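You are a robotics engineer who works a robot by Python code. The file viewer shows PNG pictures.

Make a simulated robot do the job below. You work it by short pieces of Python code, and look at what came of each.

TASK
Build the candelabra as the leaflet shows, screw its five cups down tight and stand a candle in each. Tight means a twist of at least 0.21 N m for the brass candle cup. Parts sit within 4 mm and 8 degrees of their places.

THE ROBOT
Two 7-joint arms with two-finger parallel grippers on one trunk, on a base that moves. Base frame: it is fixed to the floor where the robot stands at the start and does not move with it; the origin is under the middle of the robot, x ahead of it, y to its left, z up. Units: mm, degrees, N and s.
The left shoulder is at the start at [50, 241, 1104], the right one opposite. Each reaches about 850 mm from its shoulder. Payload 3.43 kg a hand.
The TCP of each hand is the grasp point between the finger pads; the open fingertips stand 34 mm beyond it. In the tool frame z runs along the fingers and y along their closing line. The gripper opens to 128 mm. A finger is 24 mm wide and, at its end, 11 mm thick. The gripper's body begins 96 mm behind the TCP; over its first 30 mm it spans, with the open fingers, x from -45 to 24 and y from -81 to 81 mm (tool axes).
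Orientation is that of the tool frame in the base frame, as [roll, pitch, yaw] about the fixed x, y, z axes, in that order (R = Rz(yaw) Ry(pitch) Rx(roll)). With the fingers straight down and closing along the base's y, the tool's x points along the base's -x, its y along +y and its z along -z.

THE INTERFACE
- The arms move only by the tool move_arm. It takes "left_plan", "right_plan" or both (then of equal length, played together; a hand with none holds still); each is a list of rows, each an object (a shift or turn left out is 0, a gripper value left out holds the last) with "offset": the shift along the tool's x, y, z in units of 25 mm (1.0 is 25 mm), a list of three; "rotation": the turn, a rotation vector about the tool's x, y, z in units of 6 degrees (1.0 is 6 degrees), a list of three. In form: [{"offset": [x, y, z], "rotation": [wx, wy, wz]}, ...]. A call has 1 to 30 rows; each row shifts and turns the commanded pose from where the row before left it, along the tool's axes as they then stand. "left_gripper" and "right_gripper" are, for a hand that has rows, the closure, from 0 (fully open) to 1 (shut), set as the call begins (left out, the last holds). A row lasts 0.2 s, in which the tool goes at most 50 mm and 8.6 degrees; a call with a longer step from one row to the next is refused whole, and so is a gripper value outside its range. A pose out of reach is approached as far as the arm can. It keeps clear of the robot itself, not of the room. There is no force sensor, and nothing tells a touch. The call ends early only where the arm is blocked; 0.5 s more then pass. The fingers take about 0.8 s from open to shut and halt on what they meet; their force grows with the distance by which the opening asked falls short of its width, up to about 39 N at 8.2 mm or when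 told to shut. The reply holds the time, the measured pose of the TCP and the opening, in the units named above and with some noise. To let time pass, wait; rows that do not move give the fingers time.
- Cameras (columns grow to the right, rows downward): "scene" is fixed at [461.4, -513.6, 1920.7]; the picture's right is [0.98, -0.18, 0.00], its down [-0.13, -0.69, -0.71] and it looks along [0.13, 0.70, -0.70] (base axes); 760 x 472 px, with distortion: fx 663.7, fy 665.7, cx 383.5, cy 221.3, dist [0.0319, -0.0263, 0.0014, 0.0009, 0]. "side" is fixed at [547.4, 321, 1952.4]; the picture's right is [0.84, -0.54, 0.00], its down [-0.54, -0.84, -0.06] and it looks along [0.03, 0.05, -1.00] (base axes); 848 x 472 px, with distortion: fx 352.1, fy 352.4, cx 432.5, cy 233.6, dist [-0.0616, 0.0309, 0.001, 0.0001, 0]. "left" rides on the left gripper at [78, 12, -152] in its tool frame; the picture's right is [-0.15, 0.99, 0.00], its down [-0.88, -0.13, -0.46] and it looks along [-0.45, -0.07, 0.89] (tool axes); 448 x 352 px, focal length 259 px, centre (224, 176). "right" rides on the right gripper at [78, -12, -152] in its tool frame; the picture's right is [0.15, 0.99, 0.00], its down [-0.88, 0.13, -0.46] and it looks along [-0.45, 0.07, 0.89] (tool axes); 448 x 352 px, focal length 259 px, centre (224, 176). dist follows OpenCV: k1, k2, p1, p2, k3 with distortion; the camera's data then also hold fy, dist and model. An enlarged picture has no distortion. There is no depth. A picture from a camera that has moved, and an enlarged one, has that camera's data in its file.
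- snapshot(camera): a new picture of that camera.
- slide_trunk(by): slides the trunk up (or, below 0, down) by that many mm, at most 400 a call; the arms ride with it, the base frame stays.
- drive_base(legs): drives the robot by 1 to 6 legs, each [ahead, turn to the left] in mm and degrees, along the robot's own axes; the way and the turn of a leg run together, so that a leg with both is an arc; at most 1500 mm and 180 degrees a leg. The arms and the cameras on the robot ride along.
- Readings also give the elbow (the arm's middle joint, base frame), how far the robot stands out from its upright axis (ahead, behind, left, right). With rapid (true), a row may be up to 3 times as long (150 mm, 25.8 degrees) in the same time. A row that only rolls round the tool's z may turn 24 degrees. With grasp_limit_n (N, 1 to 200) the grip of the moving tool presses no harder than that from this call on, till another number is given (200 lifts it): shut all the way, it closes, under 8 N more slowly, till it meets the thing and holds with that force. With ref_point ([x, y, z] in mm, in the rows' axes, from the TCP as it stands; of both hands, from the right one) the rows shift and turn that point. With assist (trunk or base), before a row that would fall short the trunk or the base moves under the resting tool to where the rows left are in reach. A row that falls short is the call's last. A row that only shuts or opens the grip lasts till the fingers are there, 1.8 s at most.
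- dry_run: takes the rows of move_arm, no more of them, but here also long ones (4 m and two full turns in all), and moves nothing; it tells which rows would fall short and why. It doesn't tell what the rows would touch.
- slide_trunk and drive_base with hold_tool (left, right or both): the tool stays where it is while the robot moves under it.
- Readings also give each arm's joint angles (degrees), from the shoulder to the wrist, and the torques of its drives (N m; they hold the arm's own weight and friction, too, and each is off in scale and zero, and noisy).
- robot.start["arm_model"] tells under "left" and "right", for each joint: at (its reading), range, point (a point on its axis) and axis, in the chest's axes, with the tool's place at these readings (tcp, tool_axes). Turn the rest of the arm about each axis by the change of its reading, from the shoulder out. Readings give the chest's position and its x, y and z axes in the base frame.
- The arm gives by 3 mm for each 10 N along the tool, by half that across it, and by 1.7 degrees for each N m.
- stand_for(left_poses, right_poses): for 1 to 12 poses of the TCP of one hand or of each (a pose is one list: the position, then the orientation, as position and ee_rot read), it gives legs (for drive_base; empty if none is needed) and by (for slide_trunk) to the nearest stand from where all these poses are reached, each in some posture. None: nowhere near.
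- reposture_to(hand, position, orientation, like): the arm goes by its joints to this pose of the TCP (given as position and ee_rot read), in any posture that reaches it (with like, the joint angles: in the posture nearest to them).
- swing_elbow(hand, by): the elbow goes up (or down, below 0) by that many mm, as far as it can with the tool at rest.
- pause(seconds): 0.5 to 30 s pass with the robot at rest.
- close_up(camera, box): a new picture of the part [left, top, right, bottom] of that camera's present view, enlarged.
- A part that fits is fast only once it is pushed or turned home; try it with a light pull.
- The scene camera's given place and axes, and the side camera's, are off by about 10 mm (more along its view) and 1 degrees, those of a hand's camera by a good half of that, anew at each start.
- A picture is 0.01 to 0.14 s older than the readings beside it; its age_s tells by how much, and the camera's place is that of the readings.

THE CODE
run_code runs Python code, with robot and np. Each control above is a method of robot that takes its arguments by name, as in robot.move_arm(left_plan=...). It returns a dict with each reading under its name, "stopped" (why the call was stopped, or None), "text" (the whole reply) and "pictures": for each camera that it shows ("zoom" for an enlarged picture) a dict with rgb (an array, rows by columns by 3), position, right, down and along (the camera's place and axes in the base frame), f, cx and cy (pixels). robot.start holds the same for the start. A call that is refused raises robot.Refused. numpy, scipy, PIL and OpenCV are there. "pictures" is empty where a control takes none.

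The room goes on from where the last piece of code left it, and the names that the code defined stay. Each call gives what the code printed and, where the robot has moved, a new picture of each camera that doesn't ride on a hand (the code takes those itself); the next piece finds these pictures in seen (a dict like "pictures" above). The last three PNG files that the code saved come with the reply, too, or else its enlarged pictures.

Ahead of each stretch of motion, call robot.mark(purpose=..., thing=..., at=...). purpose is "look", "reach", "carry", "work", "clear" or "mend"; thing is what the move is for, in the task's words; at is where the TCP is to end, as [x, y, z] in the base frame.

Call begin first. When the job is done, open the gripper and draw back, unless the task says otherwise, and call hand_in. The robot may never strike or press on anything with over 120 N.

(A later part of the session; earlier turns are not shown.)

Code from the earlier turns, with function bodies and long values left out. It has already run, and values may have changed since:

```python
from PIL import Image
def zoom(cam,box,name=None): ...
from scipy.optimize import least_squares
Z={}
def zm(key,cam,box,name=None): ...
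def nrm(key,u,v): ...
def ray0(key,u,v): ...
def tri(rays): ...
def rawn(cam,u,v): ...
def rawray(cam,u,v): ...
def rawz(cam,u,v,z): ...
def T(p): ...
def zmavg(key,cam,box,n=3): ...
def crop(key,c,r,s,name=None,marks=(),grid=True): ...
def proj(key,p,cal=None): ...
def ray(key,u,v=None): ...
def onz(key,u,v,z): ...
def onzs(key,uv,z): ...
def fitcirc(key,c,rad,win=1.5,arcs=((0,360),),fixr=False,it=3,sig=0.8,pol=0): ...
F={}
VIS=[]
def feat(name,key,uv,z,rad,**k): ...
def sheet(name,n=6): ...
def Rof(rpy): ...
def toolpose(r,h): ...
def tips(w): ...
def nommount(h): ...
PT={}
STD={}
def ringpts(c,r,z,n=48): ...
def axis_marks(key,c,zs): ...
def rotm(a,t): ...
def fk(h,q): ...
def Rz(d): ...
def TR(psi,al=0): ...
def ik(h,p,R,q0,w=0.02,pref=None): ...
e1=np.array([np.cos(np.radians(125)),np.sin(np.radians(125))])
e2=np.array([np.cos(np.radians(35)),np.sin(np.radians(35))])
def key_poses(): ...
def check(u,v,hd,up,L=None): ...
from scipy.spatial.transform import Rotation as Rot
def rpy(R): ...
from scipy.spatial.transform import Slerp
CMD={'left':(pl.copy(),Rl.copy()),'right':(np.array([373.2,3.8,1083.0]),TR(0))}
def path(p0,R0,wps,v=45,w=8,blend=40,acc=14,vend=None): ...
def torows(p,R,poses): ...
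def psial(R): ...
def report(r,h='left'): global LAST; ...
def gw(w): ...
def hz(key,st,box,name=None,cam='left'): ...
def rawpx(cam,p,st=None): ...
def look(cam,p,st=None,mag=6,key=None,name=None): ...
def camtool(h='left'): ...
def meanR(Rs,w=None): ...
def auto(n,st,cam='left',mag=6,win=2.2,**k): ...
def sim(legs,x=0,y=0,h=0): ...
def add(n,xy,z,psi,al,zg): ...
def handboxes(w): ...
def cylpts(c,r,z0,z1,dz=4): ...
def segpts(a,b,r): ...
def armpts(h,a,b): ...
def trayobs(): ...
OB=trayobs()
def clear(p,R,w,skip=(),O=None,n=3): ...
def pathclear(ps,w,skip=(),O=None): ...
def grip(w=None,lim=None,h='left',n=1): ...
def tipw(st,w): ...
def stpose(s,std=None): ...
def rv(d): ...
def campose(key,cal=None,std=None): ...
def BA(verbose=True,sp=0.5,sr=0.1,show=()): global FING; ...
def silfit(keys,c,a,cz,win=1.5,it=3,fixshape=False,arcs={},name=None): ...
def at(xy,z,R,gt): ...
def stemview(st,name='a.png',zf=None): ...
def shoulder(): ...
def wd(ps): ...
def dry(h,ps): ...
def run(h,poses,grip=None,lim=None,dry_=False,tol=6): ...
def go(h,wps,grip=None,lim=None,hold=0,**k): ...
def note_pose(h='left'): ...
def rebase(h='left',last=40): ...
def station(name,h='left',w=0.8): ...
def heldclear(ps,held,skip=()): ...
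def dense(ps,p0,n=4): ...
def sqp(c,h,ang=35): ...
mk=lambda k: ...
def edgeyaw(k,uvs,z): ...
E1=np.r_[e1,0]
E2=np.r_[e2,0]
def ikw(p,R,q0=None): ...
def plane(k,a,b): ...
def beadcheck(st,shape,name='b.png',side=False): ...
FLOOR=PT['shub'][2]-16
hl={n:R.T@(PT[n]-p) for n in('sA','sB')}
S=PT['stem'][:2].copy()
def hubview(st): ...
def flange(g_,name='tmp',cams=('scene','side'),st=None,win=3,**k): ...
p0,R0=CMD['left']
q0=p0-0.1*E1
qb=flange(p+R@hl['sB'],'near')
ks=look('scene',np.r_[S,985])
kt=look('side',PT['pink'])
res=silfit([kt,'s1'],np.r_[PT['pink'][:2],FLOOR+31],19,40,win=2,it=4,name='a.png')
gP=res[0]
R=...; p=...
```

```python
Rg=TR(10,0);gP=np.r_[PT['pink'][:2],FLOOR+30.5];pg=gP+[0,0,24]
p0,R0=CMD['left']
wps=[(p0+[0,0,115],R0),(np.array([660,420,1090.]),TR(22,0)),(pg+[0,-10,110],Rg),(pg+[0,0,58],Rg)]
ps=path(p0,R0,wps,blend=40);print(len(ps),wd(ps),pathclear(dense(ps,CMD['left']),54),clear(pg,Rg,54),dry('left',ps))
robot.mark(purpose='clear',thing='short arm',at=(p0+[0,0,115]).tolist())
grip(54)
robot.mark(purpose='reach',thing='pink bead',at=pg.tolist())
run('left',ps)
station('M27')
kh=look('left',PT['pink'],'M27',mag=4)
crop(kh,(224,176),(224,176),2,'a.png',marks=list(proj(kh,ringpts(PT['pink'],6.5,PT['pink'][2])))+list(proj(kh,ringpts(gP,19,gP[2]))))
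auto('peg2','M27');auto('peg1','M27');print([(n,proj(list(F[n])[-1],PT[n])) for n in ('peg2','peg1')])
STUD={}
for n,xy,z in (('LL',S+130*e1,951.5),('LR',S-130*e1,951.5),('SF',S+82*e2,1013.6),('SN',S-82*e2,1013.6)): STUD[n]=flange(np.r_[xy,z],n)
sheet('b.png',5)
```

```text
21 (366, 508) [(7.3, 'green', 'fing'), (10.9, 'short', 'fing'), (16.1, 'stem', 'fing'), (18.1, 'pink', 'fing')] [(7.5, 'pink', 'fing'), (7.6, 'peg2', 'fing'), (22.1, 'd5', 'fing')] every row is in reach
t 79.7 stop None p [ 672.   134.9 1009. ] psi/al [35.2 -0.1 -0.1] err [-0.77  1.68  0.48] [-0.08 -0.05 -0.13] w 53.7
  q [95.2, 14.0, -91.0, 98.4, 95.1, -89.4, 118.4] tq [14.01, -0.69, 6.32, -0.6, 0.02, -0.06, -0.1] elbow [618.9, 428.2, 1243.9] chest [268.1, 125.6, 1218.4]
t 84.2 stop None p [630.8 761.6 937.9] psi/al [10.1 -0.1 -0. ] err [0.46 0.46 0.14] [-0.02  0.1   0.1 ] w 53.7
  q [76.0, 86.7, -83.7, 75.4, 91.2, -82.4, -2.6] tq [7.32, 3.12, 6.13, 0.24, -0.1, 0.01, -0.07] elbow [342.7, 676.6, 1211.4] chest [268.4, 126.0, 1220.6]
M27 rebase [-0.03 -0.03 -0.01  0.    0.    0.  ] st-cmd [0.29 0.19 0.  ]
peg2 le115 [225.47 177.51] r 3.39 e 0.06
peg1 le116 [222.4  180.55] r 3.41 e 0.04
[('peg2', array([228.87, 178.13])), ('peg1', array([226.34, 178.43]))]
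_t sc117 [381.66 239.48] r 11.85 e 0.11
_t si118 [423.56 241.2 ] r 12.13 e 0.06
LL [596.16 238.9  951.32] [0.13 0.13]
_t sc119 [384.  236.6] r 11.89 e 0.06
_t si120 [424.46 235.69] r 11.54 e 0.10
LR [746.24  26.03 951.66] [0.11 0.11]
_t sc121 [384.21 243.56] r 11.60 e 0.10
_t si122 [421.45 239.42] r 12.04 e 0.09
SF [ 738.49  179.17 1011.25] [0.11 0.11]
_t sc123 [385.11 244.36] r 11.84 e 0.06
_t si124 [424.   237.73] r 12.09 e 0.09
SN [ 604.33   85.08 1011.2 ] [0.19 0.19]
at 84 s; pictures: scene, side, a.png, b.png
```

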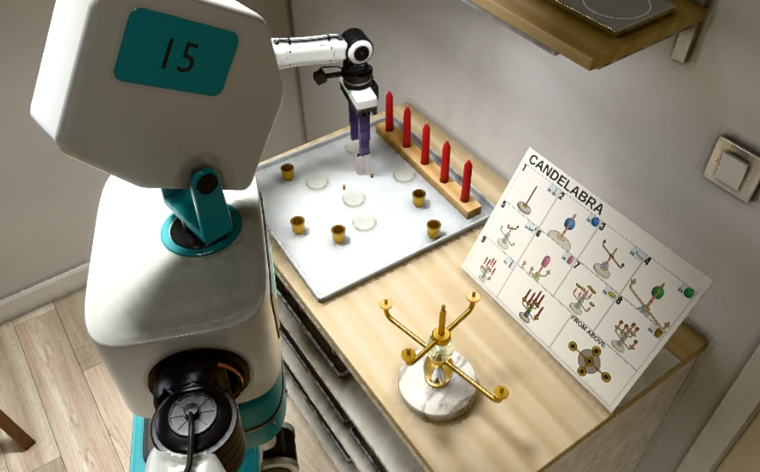

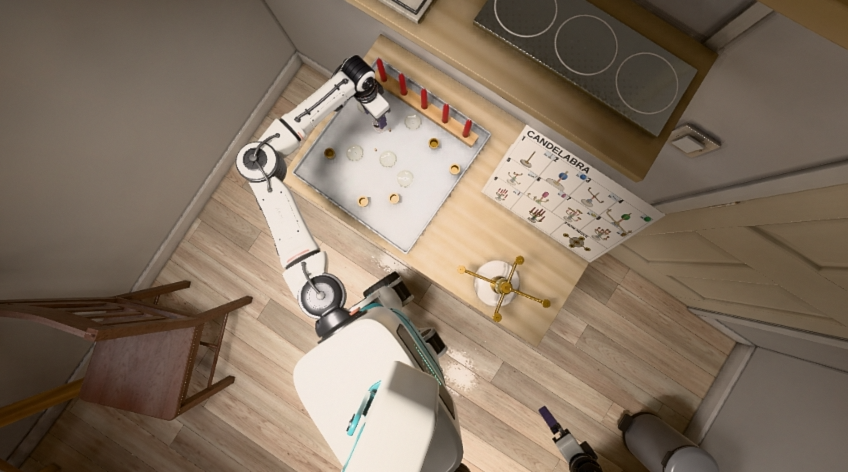

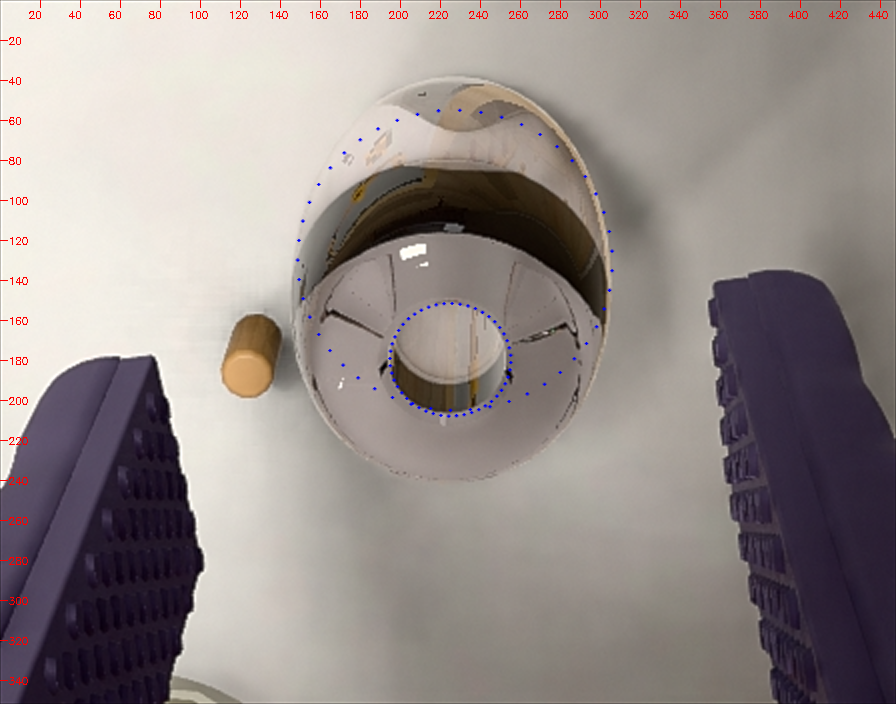

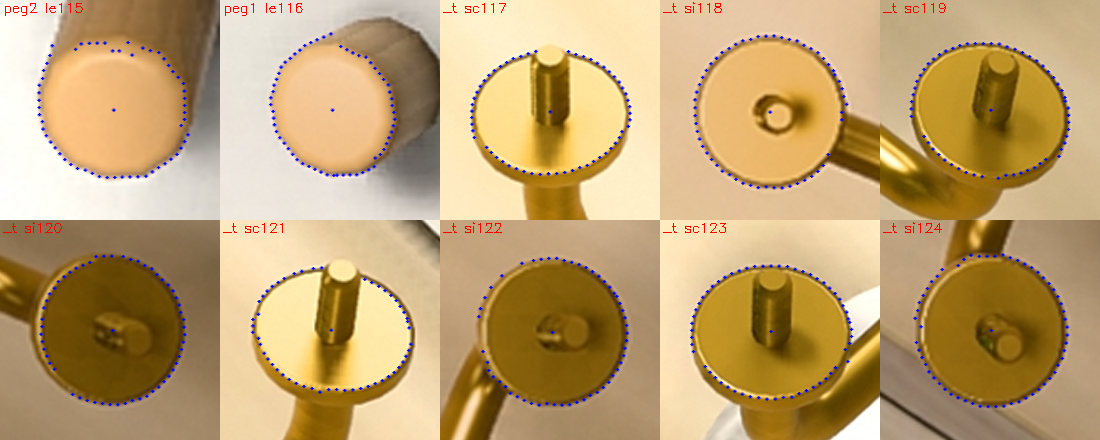

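```python
TIP={};TK={}
for n in STUD:
    g_=STUD[n]+[0,0,15];rs=[];TK[n]={}
    for c in ('scene','side'):
        k=look(c,g_);feat('_t',k,proj(k,g_),g_[2],2.0,win=0.9,it=4,fixr=True,sig=0.5);TK[n][k]=F['_t'][k]
    TIP[n],e=tri([ray(k,uv) for k,uv in F.pop('_t').items()]);print(n,TIP[n],TIP[n]-STUD[n],np.round(e,2))
sheet('b.png',4)
feat('pink',kh,(224.5,178),886.5,6.4,win=1.0);VIS.clear()
gP=np.r_[PT['pink'][:2],FLOOR+31];pg=gP+[0,0,23.5]
go('left',[(pg,Rg,18)])
grip(lim=15)
station('M28');p,R=stpose('M28')
top=np.r_[gP[:2],FLOOR+62]
kh0=look('left',top,'M28',mag=5);c,r=feat('_t',kh0,proj(kh0,top),top[2],6.4,win=1.2);F.pop('_t');VIS.clear();topt=R.T@(c-p);print(c,r,topt)
crop(kh0,(224,176),(224,176),2,'a.png',marks=list(proj(kh0,ringpts(c,r,c[2]))))
```

```text
_t sc125 [384.9  243.47] r 2.00 e 0.05
_t si126 [423.64 239.66] r 2.00 e 0.06
LL [596.34 238.71 965.35] [ 0.18 -0.19 14.03] [0.07 0.07]
_t sc127 [385.31 239.02] r 2.00 e 0.22
_t si128 [420.6 236.2] r 2.00 e 0.10
LR [746.36  26.61 965.75] [ 0.12  0.58 14.09] [0.37 0.37]
_t sc129 [383.73 242.38] r 2.00 e 0.06
_t si130 [423.86 239.96] r 2.00 e 0.10
SF [ 738.79  179.01 1025.27] [ 0.3  -0.16 14.02] [0.02 0.02]
_t sc131 [382.74 241.22] r 2.00 e 0.10
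_t si132 [424.   237.18] r 2.00 e 0.07
SN [ 604.37   85.01 1025.22] [ 0.04 -0.07 14.02] [0.09 0.09]
pink le114 [223.24 178.83] r 6.32 e 0.05
t 85.5 stop None p [631.9 761.2 879.2] psi/al [10.1  0.  -0. ] err [ 1.56  0.06 -0.56] [-0.  -0.   0.1] w 53.7
  q [70.1, 84.5, -86.6, 73.2, 93.0, -73.8, -3.0] tq [7.43, 4.3, 5.73, 0.03, -0.08, 0.01, -0.08] elbow [354.3, 676.4, 1199.6] chest [269.1, 126.1, 1214.4]
t 87.4 stop None p [629.7 760.9 879.5] psi/al [10.2 -0.1 -0. ] err [-0.64 -0.24 -0.26] [-0.02  0.1   0.2 ] w 35.9
  q [70.1, 84.4, -86.5, 72.8, 93.1, -73.9, -3.3] tq [7.08, 4.16, 5.7, 0.01, 0.07, -0.01, -0.08] elbow [355.4, 677.8, 1195.4] chest [269.1, 126.1, 1214.3]
M28 rebase [-0.09 -0.07 -0.01  0.    0.01  0.01] st-cmd [-0.03 -0.23  0.16]
_t le133 [221.13 172.87] r 6.37 e 0.04
[629.35 760.56 887.26] 6.36832820096804 [ 0.91 -0.13 -7.35]
at 87 s; pictures: scene, side, b.png, a.png
```

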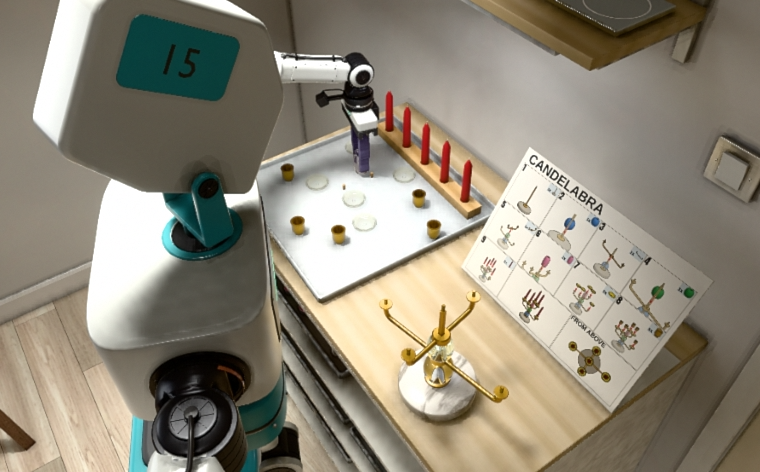

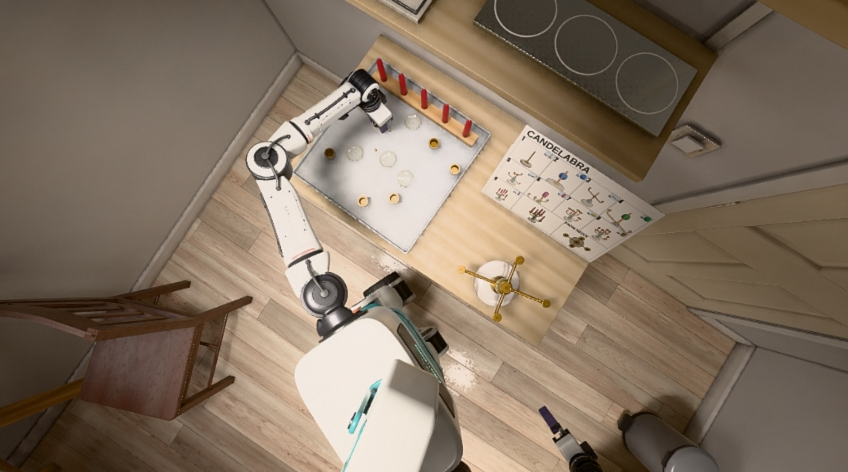

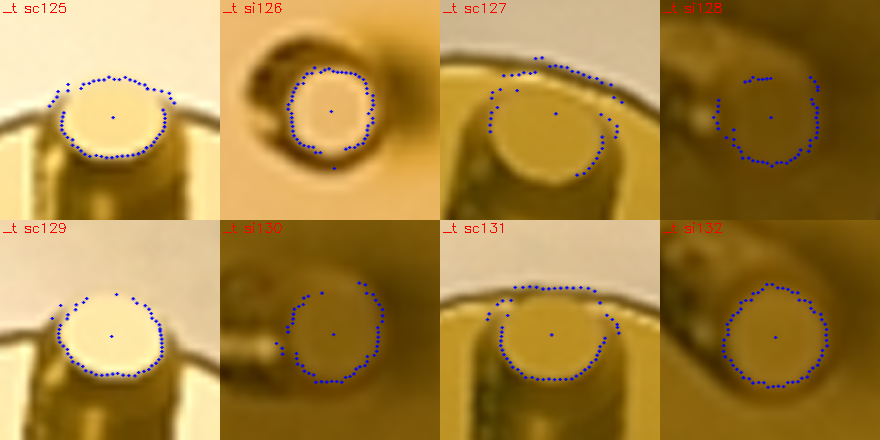

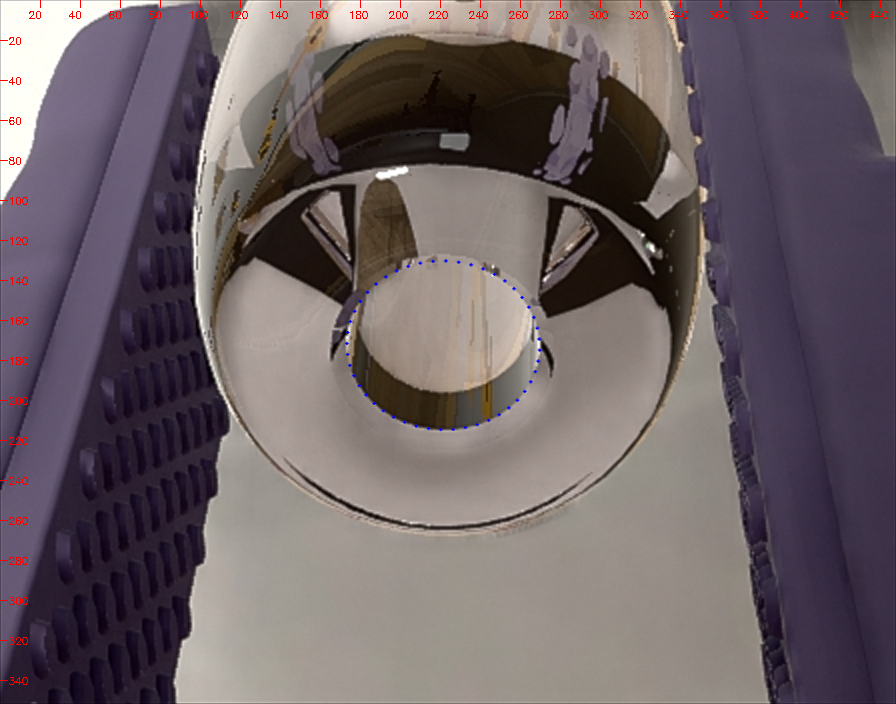

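```python
OB.pop('pink');Rp=TR(-70,0);p0,R0=CMD['left']
held=(cylpts(gP,19,FLOOR,FLOOR+62)-p)@R
wps=[(p0+[0,0,120],R0),(np.array([640,430,1130.]),TR(-28,0)),(at(S,1150,Rp,topt),Rp),(at(S,1047+62+5,Rp,topt),Rp,12)]
ps=path(p0,R0,wps,blend=60);ps+=[ps[-1]];print(len(ps),wd(ps),pathclear(dense(ps,CMD['left']),38),heldclear(dense(ps[:-4],CMD['left']),held),dry('left',ps))
```

```text
24 (364, 512) [(9.7, 'peg2', 'fing'), (17.1, 'stem', 'fing'), (30.4, 'd5', 'fing'), (50.0, 'peg1', 'fing')] [(12.9, 'peg2'), (23.2, 'stem'), (40.0, 'd5'), (56.2, 'peg1')] every row is in reach
at 87 s; pictures: scene, side
```

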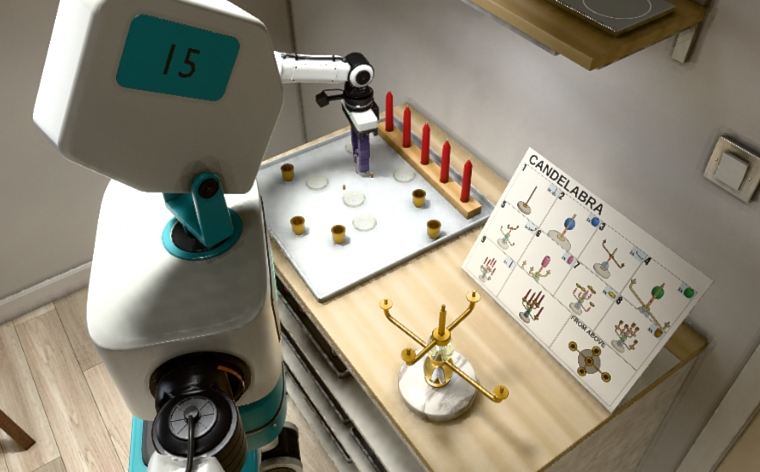

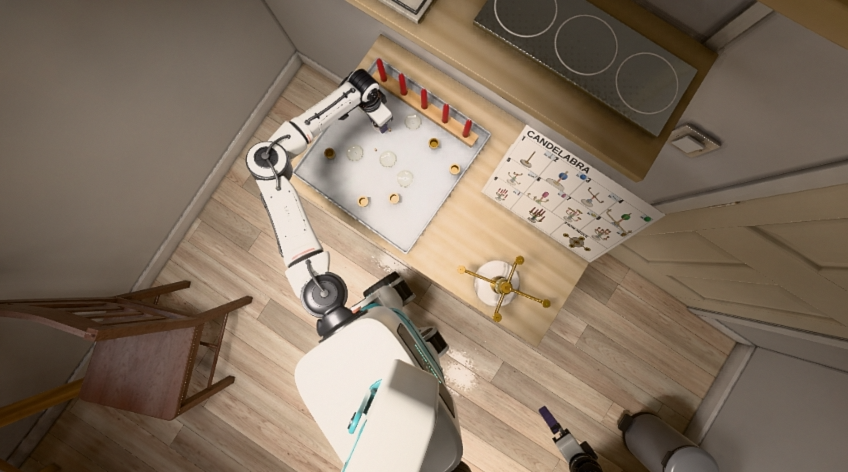

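```python
robot.mark(purpose='carry',thing='pink bead',at=at(S,1047.5,Rp,topt).tolist())
run('left',ps)
station('M29');p,R=stpose('M29');tp=p+R@topt
hz('f','M29',[0,0,448,352]);ks=look('scene',tp-[0,0,25])
a=crop('f',(224,176),(224,176),2,marks=[proj('f',STUD[n]) for n in STUD]);b=crop(ks,(380,236),(176,176),2,marks=list(proj(ks,ringpts(tp,6.35,tp[2],24))))
Image.fromarray(np.hstack([a,b])).save('a.png')
```

```text
t 92.5 stop None p [ 672.   130.8 1106.1] psi/al [-69.9  -0.1  -0. ] err [ 0.29 -0.41 -0.55] [0.09 0.03 0.1 ] w 35.9
  q [106.1, 12.3, -85.1, 93.0, 106.2, -97.3, 11.4] tq [13.39, -0.01, 6.13, -2.06, 0.01, -0.04, -0.15] elbow [605.5, 417.9, 1299.7] chest [267.9, 126.6, 1212.9]
M29 rebase [-0.03  0.01 -0.04  0.    0.01  0.  ] st-cmd [ 0.06 -0.5  -0.34]
at 93 s; pictures: scene, side, a.png
```

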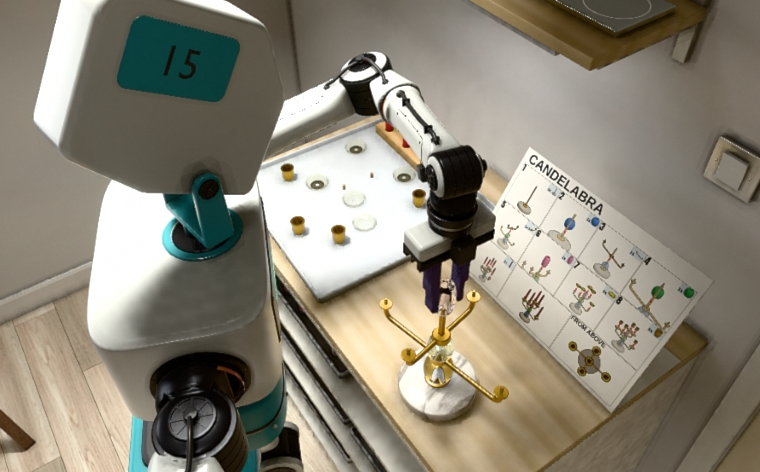

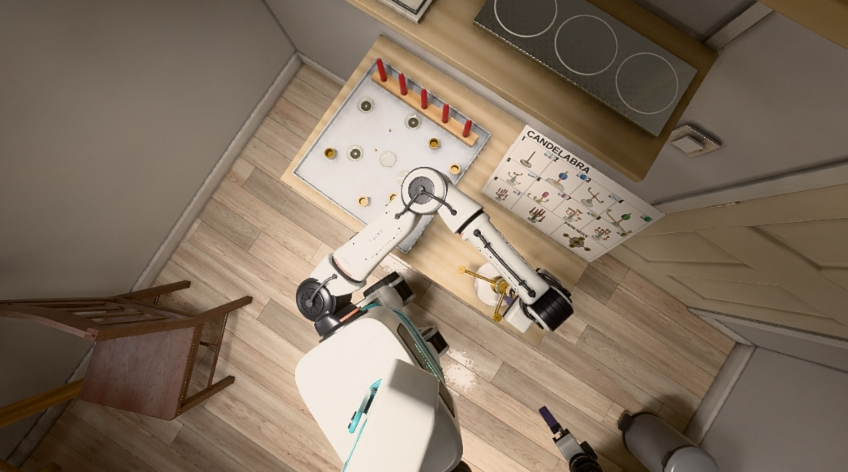

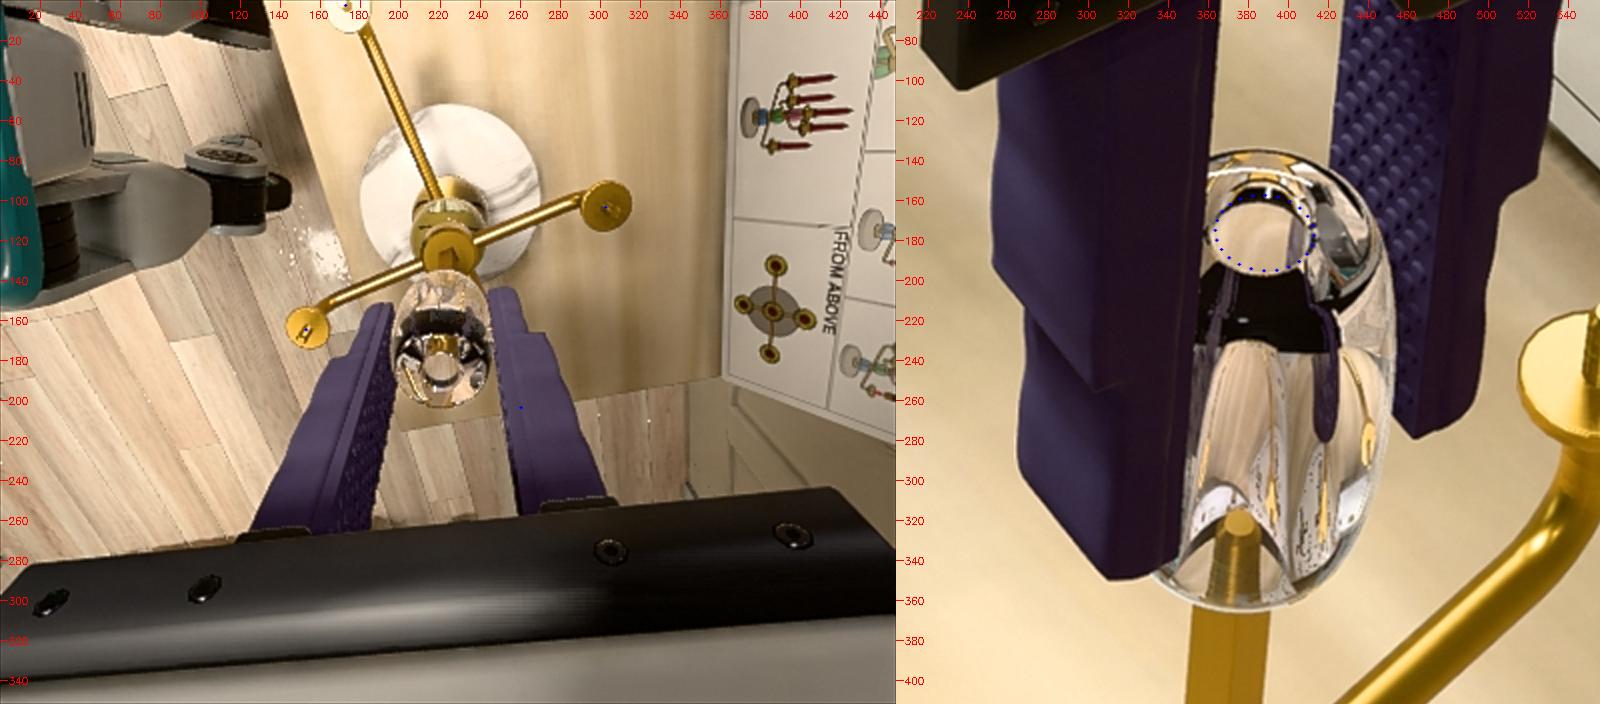

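```python
def circ(key,c,r,**k):
    F.pop('_t',None);c_,r_=feat('_t',key,proj(key,c),c[2],r,**k);return F.pop('_t')[key]
def fix(st,known=(),heldobs=(),ht=None,hs=(.5,.2,.6)):
    """known: (key,px,point,sigma); heldobs: (key,px,sigma). updates STD[st]; returns held point (world, tool)"""
    def f(x,lab=None):
        std=dict(STD);std[st]=x[:6];r=[x[:6]/[1,1,1,.12,.12,.12]]
        def ob(k,uv,P_,s):
            C,R=campose(k,None,std);q=(P_-C)@R;e=q[:2]-nrm(k,*uv)*q[2];r.append(e/s)
            if lab is not None: lab.append(e.round(2).tolist())
        for k,uv,P_,s in known: ob(k,uv,P_,s)
        if ht is not None:
            r.append((x[6:]-ht)/hs);p,R=stpose(st,std)
            for k,uv,s in heldobs: ob(k,uv,p+R@x[6:],s)
        return np.concatenate(r)
    s=least_squares(f,np.r_[np.zeros(6),ht] if ht is not None else np.zeros(6),loss='soft_l1',f_scale=2);STD[st]=s.x[:6];lab=[];f(s.x,lab)
    print('fix',s.x[:6],'res',lab)
    if ht is not None:
        p,R=stpose(st);return p+R@s.x[6:],s.x[6:]
def flobs(st,names):
    o=[]
    for n in names:
        k=look('left',STUD[n],st);o.append((k,circ(k,STUD[n],11.8,win=2.5,it=5),STUD[n],.25))
    return o
kn=flobs('M29',('SF','SN'))
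kh=look('left',tp,'M29',mag=5)
ho=[(kh,circ(kh,tp,6.37,win=1.0),.1),(ks,circ(ks,tp,6.37,win=1.0,arcs=((150,360),),fixr=True),.4)]
w_,topt2=fix('M29',kn,ho,topt);print(w_-np.r_[S,0],topt2);sheet('a.png',4)
```

```text
_t le135 [236.22 183.44] r 11.57 e 0.10
_t le136 [232.41 178.5 ] r 11.49 e 0.10
_t le137 [226.05 178.27] r 6.38 e 0.04
_t sc134 [385.54 178.41] r 6.37 e 0.08
fix [-0.83 -0.07 -0.4  -0.01  0.07  0.1 ] res [[-0.1, -0.18], [-0.0, 0.12], [0.01, 0.0], [-0.17, -0.06]]
[  -0.76   -0.68 1113.12] [ 0.79 -0.15 -7.25]
at 93 s; pictures: a.png
```

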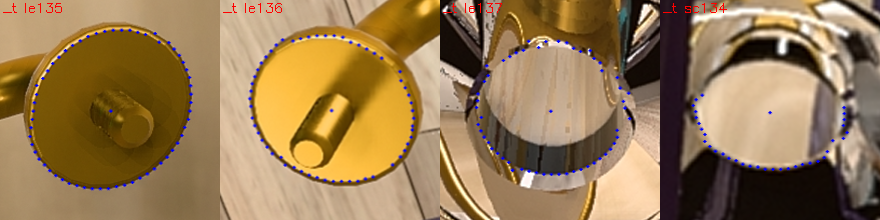

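```python
topt=topt2
p0,R0=CMD['left'];q0=p0+[0.75,0.65,0]
go('left',[(q0+[0,0,-1.5],R0,4),(q0+[0,0,-14],R0,5)],blend=1)
def pinkcheck(st):
    station(st);p,R=stpose(st);tp=p+R@topt
    kn=flobs(st,('SF','SN'));kh=look('left',tp,st,mag=5);ks=look('scene',tp-[0,0,25])
    ho=[(kh,circ(kh,tp,6.37,win=1.0),.1),(ks,circ(ks,tp,6.37,win=1.0,arcs=((150,360),),fixr=True),.4)]
    w_,t2=fix(st,kn,ho,topt);print(w_-np.r_[S,0],t2);sheet('a.png',4);Image.fromarray(Z[ks]['rgb']).save('b.png');return w_
w_=pinkcheck('M30')
```

```text
t 93.5 stop None p [ 673.   130.2 1092.6] psi/al [-69.9  -0.   -0.2] err [ 0.57 -1.67 -0.01] [-0.07  0.18  0.1 ] w 36.1
  q [104.6, 12.5, -86.0, 93.5, 105.0, -96.3, 11.3] tq [13.57, 0.01, 6.05, -1.78, -0.5, 0.08, -0.11] elbow [611.1, 421.3, 1291.6] chest [267.7, 126.7, 1212.9]
M30 rebase [-0.01 -0.01  0.    0.    0.    0.  ] st-cmd [ 0.41 -0.83 -0.19]
_t le138 [233.76 181.01] r 11.59 e 0.10
_t le139 [232.96 177.76] r 11.35 e 0.12
_t le140 [225.91 181.46] r 6.35 e 0.05
_t sc141 [388.97 182.76] r 6.37 e 0.09
fix [-0.61 -0.14 -0.06  0.    0.08  0.08] res [[-0.01, -0.19], [-0.1, 0.12], [0.03, -0.01], [-0.28, -0.17]]
[   0.65   -0.93 1099.55] [ 0.28 -0.22 -7.19]
at 94 s; pictures: scene, side, a.png, b.png
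```

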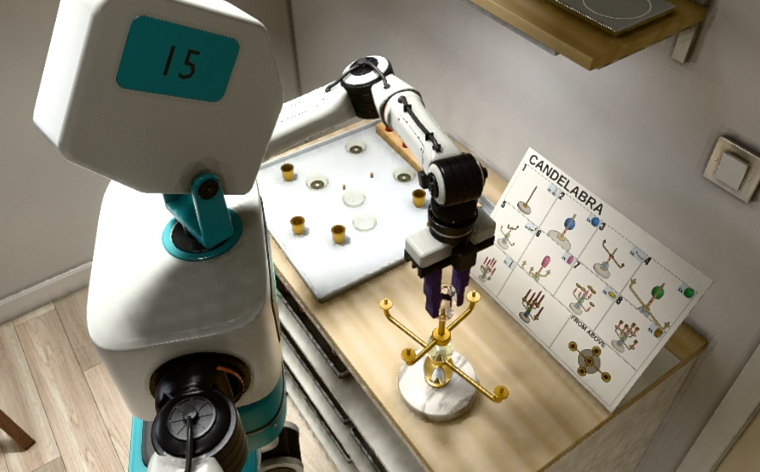

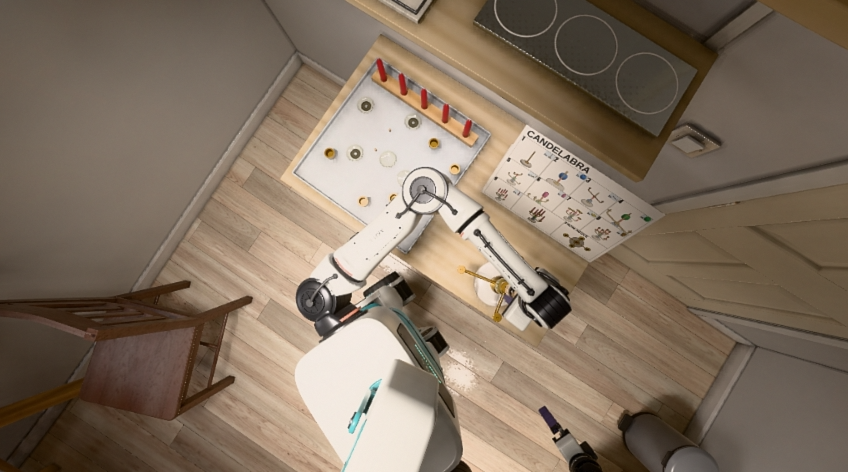

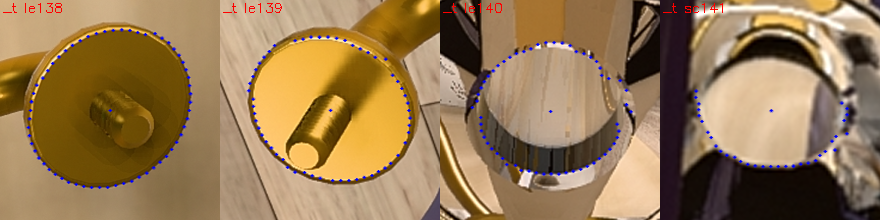

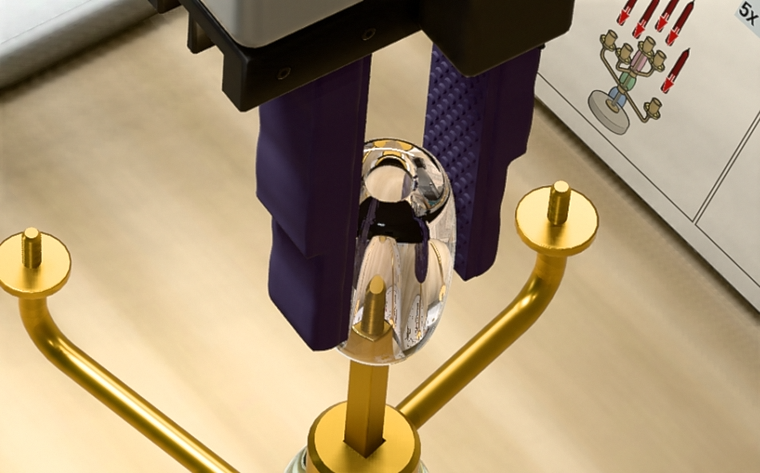

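```python
p0,R0=CMD['left'];q0=p0+[-0.5,0.6,0]
go('left',[(q0+[0,0,-4],R0,5),(q0+[0,0,-43],R0,11),(q0+[0,0,-51.8],R0,4)],blend=2,hold=1)
w_=pinkcheck('M31')
kh=look('left',w_,'M31',mag=5);crop(kh,(224,176),(224,176),2,'c.png')
```

```text
t 95.2 stop None p [ 671.8  131.6 1041.1] psi/al [-70.    0.1  -0.1] err [-0.12 -0.86  0.29] [-0.13  0.05 -0.  ] w 35.6
  q [100.1, 13.4, -89.9, 97.0, 100.1, -91.3, 12.6] tq [13.82, 0.54, 6.59, -0.59, -0.06, 0.01, -0.12] elbow [612.9, 427.7, 1268.5] chest [268.1, 126.7, 1213.4]
M31 rebase [-0.06 -0.01  0.03  0.   -0.01 -0.  ] st-cmd [-0.12 -0.14  0.04]
_t le142 [228.79 182.13] r 11.62 e 0.09
_t le143 [229.68 178.76] r 11.20 e 0.04
_t le144 [226.76 178.32] r 6.39 e 0.03
_t sc145 [389.74 183.8 ] r 6.37 e 0.23
fix [-0.22  0.03 -0.12 -0.01  0.06  0.05] res [[-0.06, -0.16], [-0.09, 0.07], [0.01, 0.01], [-0.46, -0.07]]
[  -0.05    0.89 1047.76] [ 0.62 -0.09 -7.  ]
at 95 s; pictures: scene, side, a.png, b.png, c.png
```

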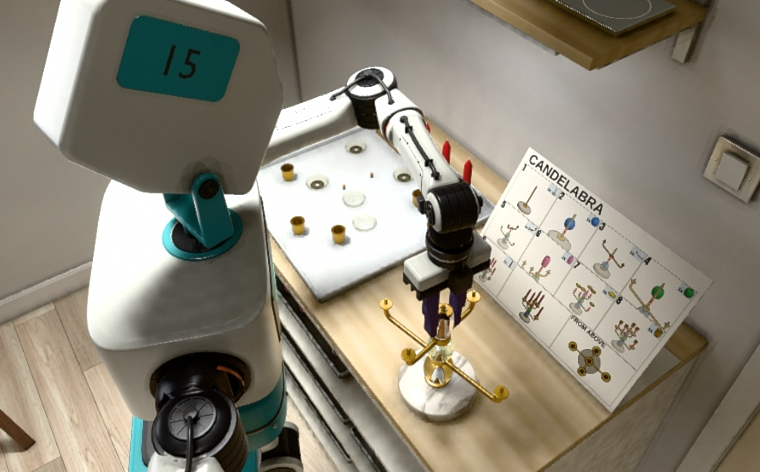

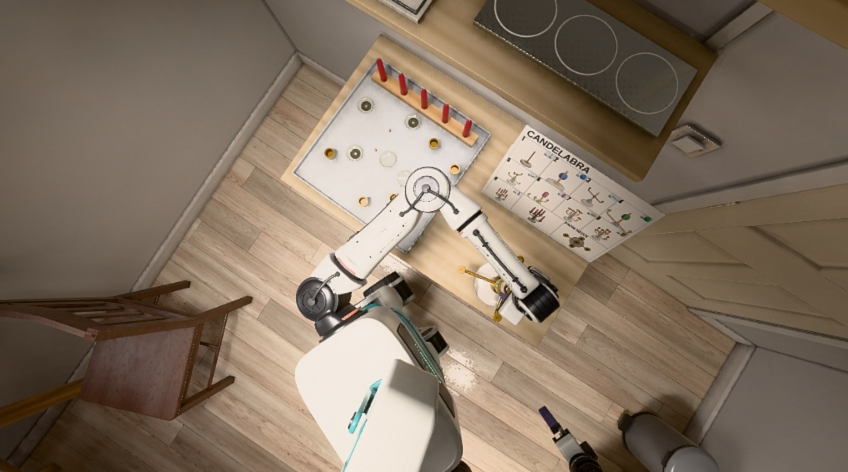

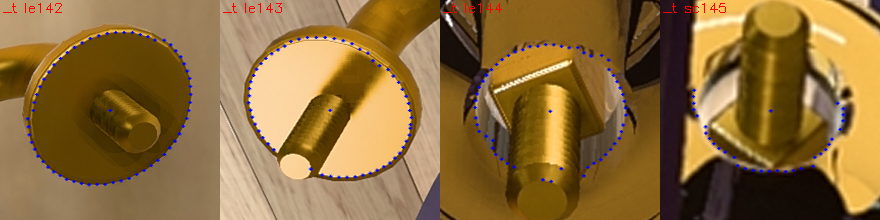

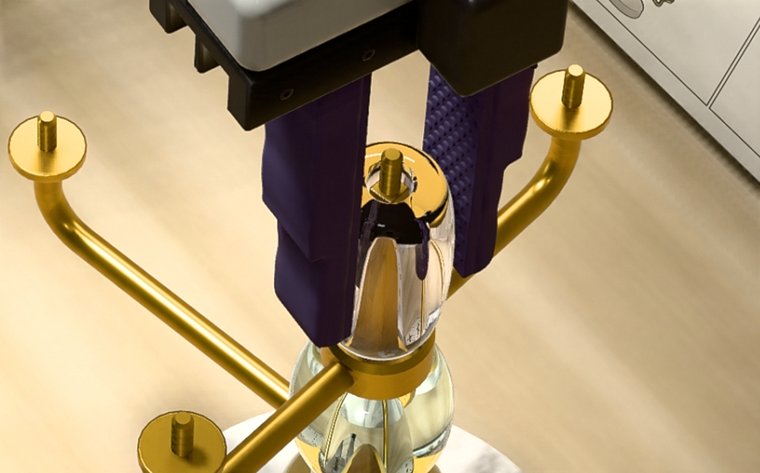

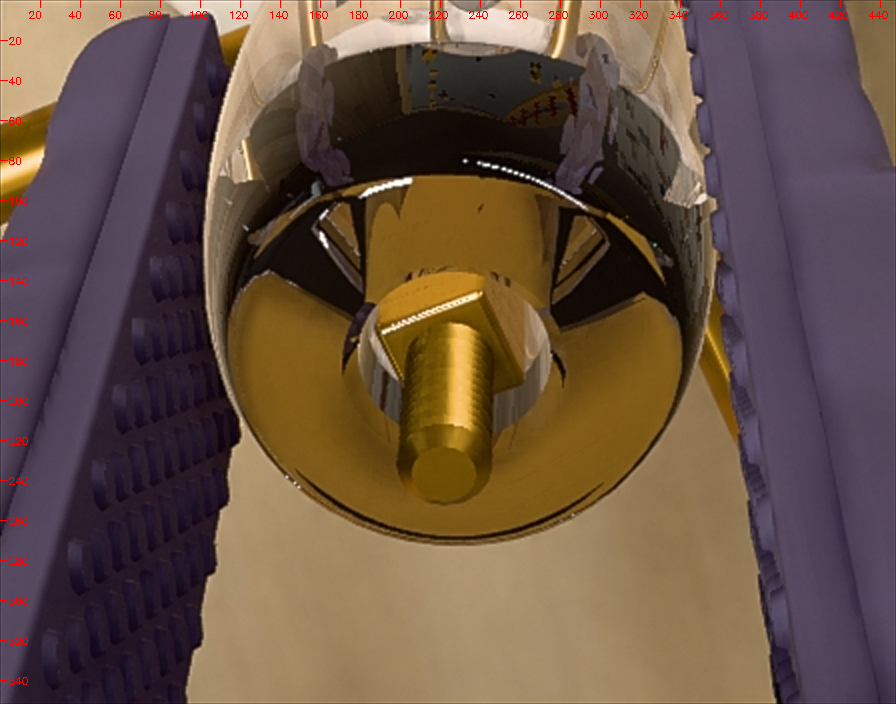

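```python
OB['pink']=cylpts(S,19,988,1047)
for n in ('d1','d2','d3','d4','d5'):
    OB[n]=cylpts(PT[n],28.5,FLOOR+6,FLOOR+12)
    print(n,PT[n],[(psi,clear(np.r_[PT[n][:2],FLOOR+36],TR(psi),72,[n])[0]) for psi in(-20,0,20,40,60)],ikw(np.r_[PT[n][:2],FLOOR+36],TR(20)))
```

```text
d1 [515.66 731.1  827.45] [(-20, (51.3, 'cup1', 'fing')), (0, (38.1, 'cup1', 'fing')), (20, (22.2, 'cup1', 'fing')), (40, (8.3, 'cup1', 'fing')), (60, (7.5, 'cup1', 'fing'))] (array([ 34., 105., -70.,  98., 100., -54.,  11.]), np.float64(0.0))
d2 [595.44 654.62 827.48] [(-20, (11.3, 'd3', 'fing')), (0, (2.5, 'peg1', 'fing')), (20, (1.6, 'peg1', 'fing')), (40, (2.8, 'peg1', 'fing')), (60, (18.1, 'peg1', 'fing'))] (array([ 25.,  92., -48., 101.,  87., -67.,  29.]), np.float64(0.0))
d3 [607.66 571.16 827.56] [(-20, (10.9, 'd2', 'fing')), (0, (8.0, 'd2', 'fing')), (20, (7.7, 'd2', 'fing')), (40, (12.3, 'd2', 'fing')), (60, (26.2, 'd2', 'fing'))] (array([ 39.,  85., -59., 112.,  79., -73.,  46.]), np.float64(0.0))
d4 [730.92 716.88 827.58] [(-20, (0.0, 'rack', 'fing')), (0, (0.9, 'c3', 'box')), (20, (3.8, 'c3', 'box')), (40, (0.4, 'c3', 'box')), (60, (0.0, 'rack', 'fing'))] (array([ 59.,  64., -63.,  57.,  80., -82.,   9.]), np.float64(0.0))
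d5 [630.78 849.69 827.52] [(-20, (10.8, 'rim', 'fing')), (0, (5.9, 'rim', 'fing')), (20, (6.8, 'rim', 'fing')), (40, (6.0, 'rim', 'fing')), (60, (10.0, 'rim', 'fing'))] (array([ 49.,  70., -49.,  39.,  81., -81., -16.]), np.float64(0.0))
at 95 s; pictures: none, as the robot has not moved
```

```python
def transit(p0,R0,p1,R1,up=60,zmid=None,down=40,vend=18,via=None,v=45):
    """rise, arc over, come down"""
    a=p0+[0,0,up];b=p1+[0,0,down];m=(a+b)/2;m[2]=max(a[2],b[2]) if zmid is None else zmid
    Rm=Slerp([0,1],Rot.from_matrix([R0,R1]))(0.5).as_matrix()
    if via is not None: m[:2]=via
    return path(p0,R0,[(a,R0),(m,Rm),(b,R1),(p1,R1,vend)],blend=70,v=v)
def chk(ps,w,held=None,skip=(),cut=0):
    d=dense(ps,CMD['left'])
    print(len(ps),'rows',wd(ps),pathclear(d,w,skip),'' if held is None else heldclear(d[:len(d)-4*cut],held,skip),dry('left',ps))
Rg=TR(-28);pg=np.r_[PT['d3'][:2],FLOOR+36];print(clear(pg,Rg,72,['d3']))
p0,R0=CMD['left']
ps=transit(p0,R0,pg+[0,0,32],Rg,up=85,zmid=1080,down=50);chk(ps,72)
robot.mark(purpose='clear',thing='pink bead',at=(p0+[0,0,85]).tolist())
grip(72)
robot.mark(purpose='reach',thing='drip dish',at=pg.tolist())
run('left',ps)
station('M32')
kh=look('left',PT['d3'],'M32',mag=3.5)
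crop(kh,(224,176),(224,176),3,'a.png',marks=list(proj(kh,ringpts(PT['d3'],3.5,FLOOR+3,12)))+list(proj(kh,ringpts(PT['d3'],28,FLOOR+12)))+[(*x,(255,0,0)) for x in proj(kh,ringpts(PT['d3'],3.5,FLOOR,12))])
ks=look('scene',np.r_[S,1030]);Image.fromarray(Z[ks]['rgb']).save('b.png')
```

```text
[(12.5, 'cup3', 'fing'), (15.0, 'd2', 'fing'), (83.9, 'cup4', 'fing')]
18 rows (326, 446) [(16.2, 'cup3', 'fing'), (16.2, 'pink', 'fing'), (20.9, 'short', 'fing'), (23.2, 'd3', 'fing')]  every row is in reach
t 96.0 stop None p [ 671.8  131.5 1041.2] psi/al [-70.    0.1  -0.1] err [-0.06 -0.96  0.35] [-0.14  0.06  0.  ] w 71.7
  q [100.1, 13.4, -89.9, 97.0, 100.1, -91.3, 12.6] tq [13.79, -0.22, 6.21, -0.72, 0.02, -0.06, -0.14] elbow [612.9, 427.7, 1268.5] chest [267.9, 126.7, 1213.4]
t 100.1 stop None p [607.7 570.7 892.9] psi/al [-28.1  -0.1  -0.2] err [ 0.04 -0.46 -0.36] [-0.13  0.18 -0.1 ] w 71.7
  q [79.2, 87.7, -95.8, 113.4, 83.0, -75.1, -2.6] tq [6.31, 1.47, 5.65, 0.98, -0.09, 0.05, -0.06] elbow [335.7, 678.9, 1210.1] chest [269.0, 126.0, 1217.3]
M32 rebase [ 0.06 -0.04 -0.05 -0.    0.   -0.01] st-cmd [ 0.12 -0.24 -0.77]
at 100 s; pictures: scene, side, a.png, b.png
```

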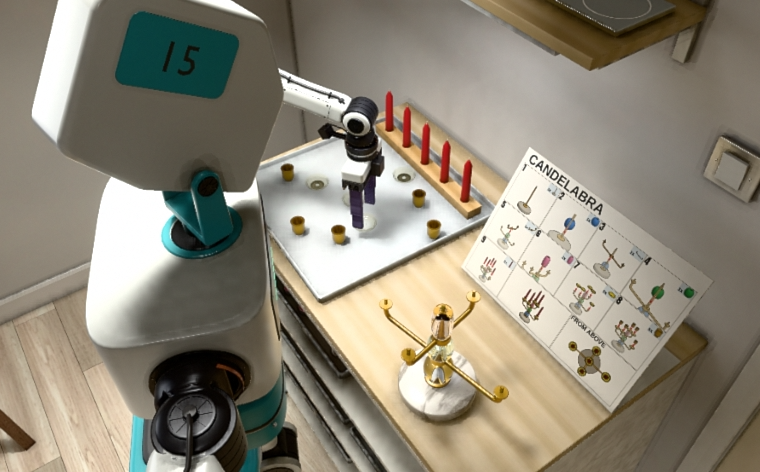

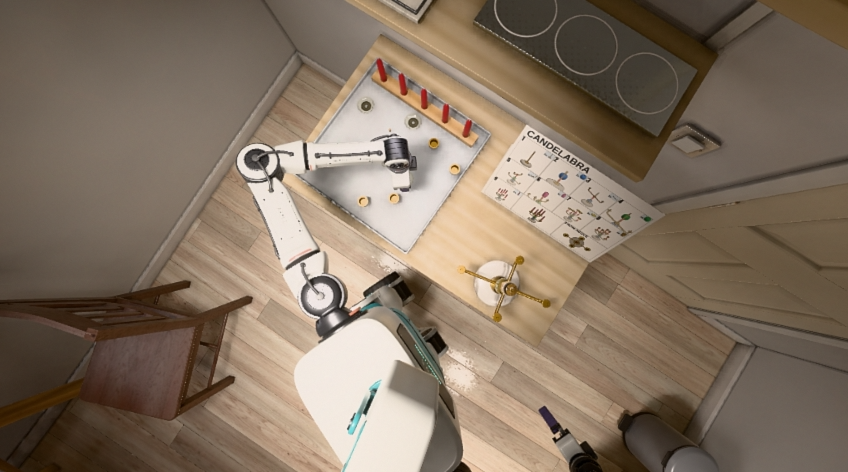

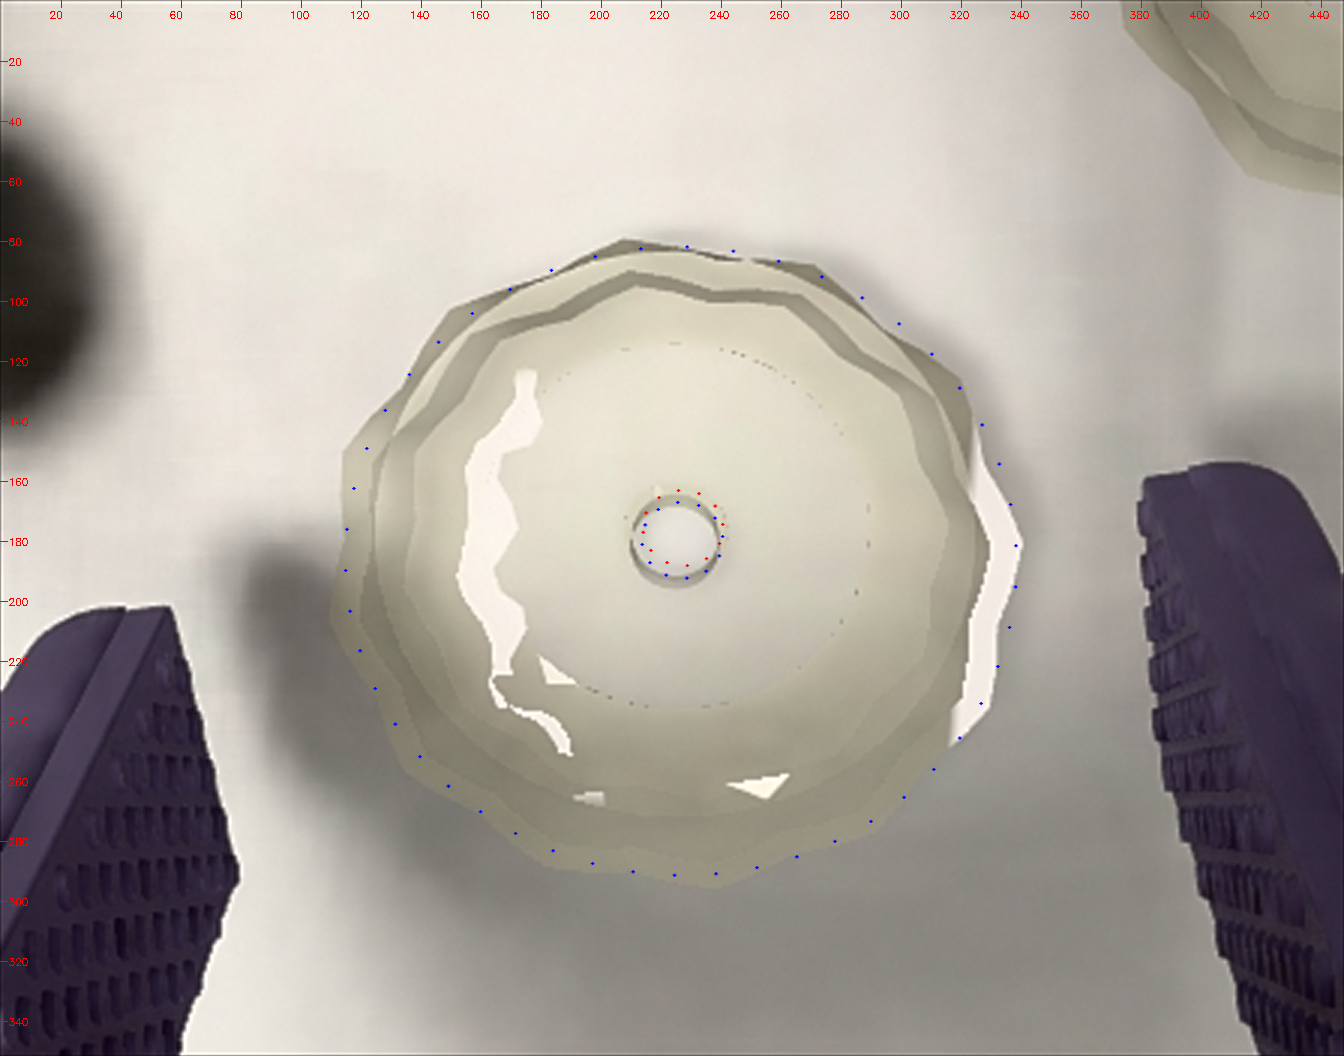

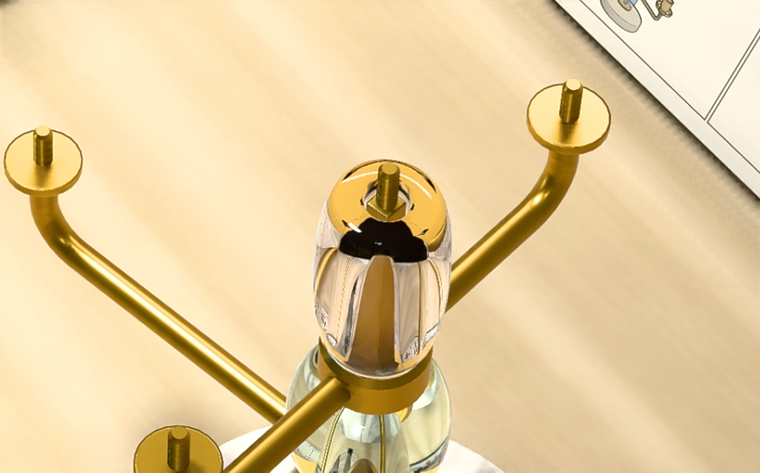

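```python
def dishhole(k,c,win=0.9):
    c_,r_=feat('_t',k,proj(k,c),c[2],3.65,win=win,it=4,fixr=True);F.pop('_t');return c_
c=dishhole(kh,np.r_[PT['d3'][:2],FLOOR+1.5]);p,R=stpose('M32');print(c-PT['d3'],c-p)
p0,R0=CMD['left'];pg=np.r_[p0[:2]+(c-p)[:2],FLOOR+36.5]
go('left',[(pg,Rg,12)])
grip(lim=9)
station('M33');p,R=stpose('M33')
hd=np.r_[p[:2],FLOOR+1.5];kh0=look('left',hd,'M33',mag=3.3);k6=look('left',hd,'M33',mag=6)
c=dishhole(k6,hd,win=1.5);dt=R.T@(c-p);print(dt)
crop(kh0,(224,176),(224,176),2,'a.png',marks=list(proj(kh0,ringpts(c,3.65,c[2],12)))+list(proj(kh0,ringpts(c,28.3,FLOOR+12))));sheet('b.png',2)
```

```text
_t le147 [223.87 178.16] r 3.65 e 0.13
[-0.37 -0.76 -0.79] [ -0.55  -0.48 -65.68]
t 101.1 stop None p [606.4 569.7 862.1] psi/al [-28.1  -0.2  -0.2] err [-0.77 -0.93  0.34] [-0.08  0.27 -0.1 ] w 71.7
  q [75.7, 85.8, -97.8, 111.6, 80.7, -70.1, -1.9] tq [6.7, 2.51, 5.72, 1.17, -0.06, -0.03, -0.11] elbow [346.0, 677.2, 1206.8] chest [269.0, 126.0, 1217.3]
t 102.9 stop None p [606.9 569.7 862.3] psi/al [-28.1  -0.2  -0.2] err [-0.27 -0.93  0.54] [-0.08  0.27 -0.1 ] w 56.2
  q [75.7, 85.8, -97.8, 111.5, 80.7, -70.2, -1.8] tq [6.82, 1.93, 5.37, 1.07, 0.0, -0.06, -0.11] elbow [347.5, 677.2, 1205.4] chest [269.0, 126.0, 1217.3]
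M33 rebase [ 0.05 -0.08  0.01  0.    0.01 -0.01] st-cmd [ 0.32 -0.92  0.32]
_t le150 [225.56 176.95] r 3.65 e 0.14
[ 0.39 -0.12 35.33]
at 103 s; pictures: scene, side, a.png, b.png
```

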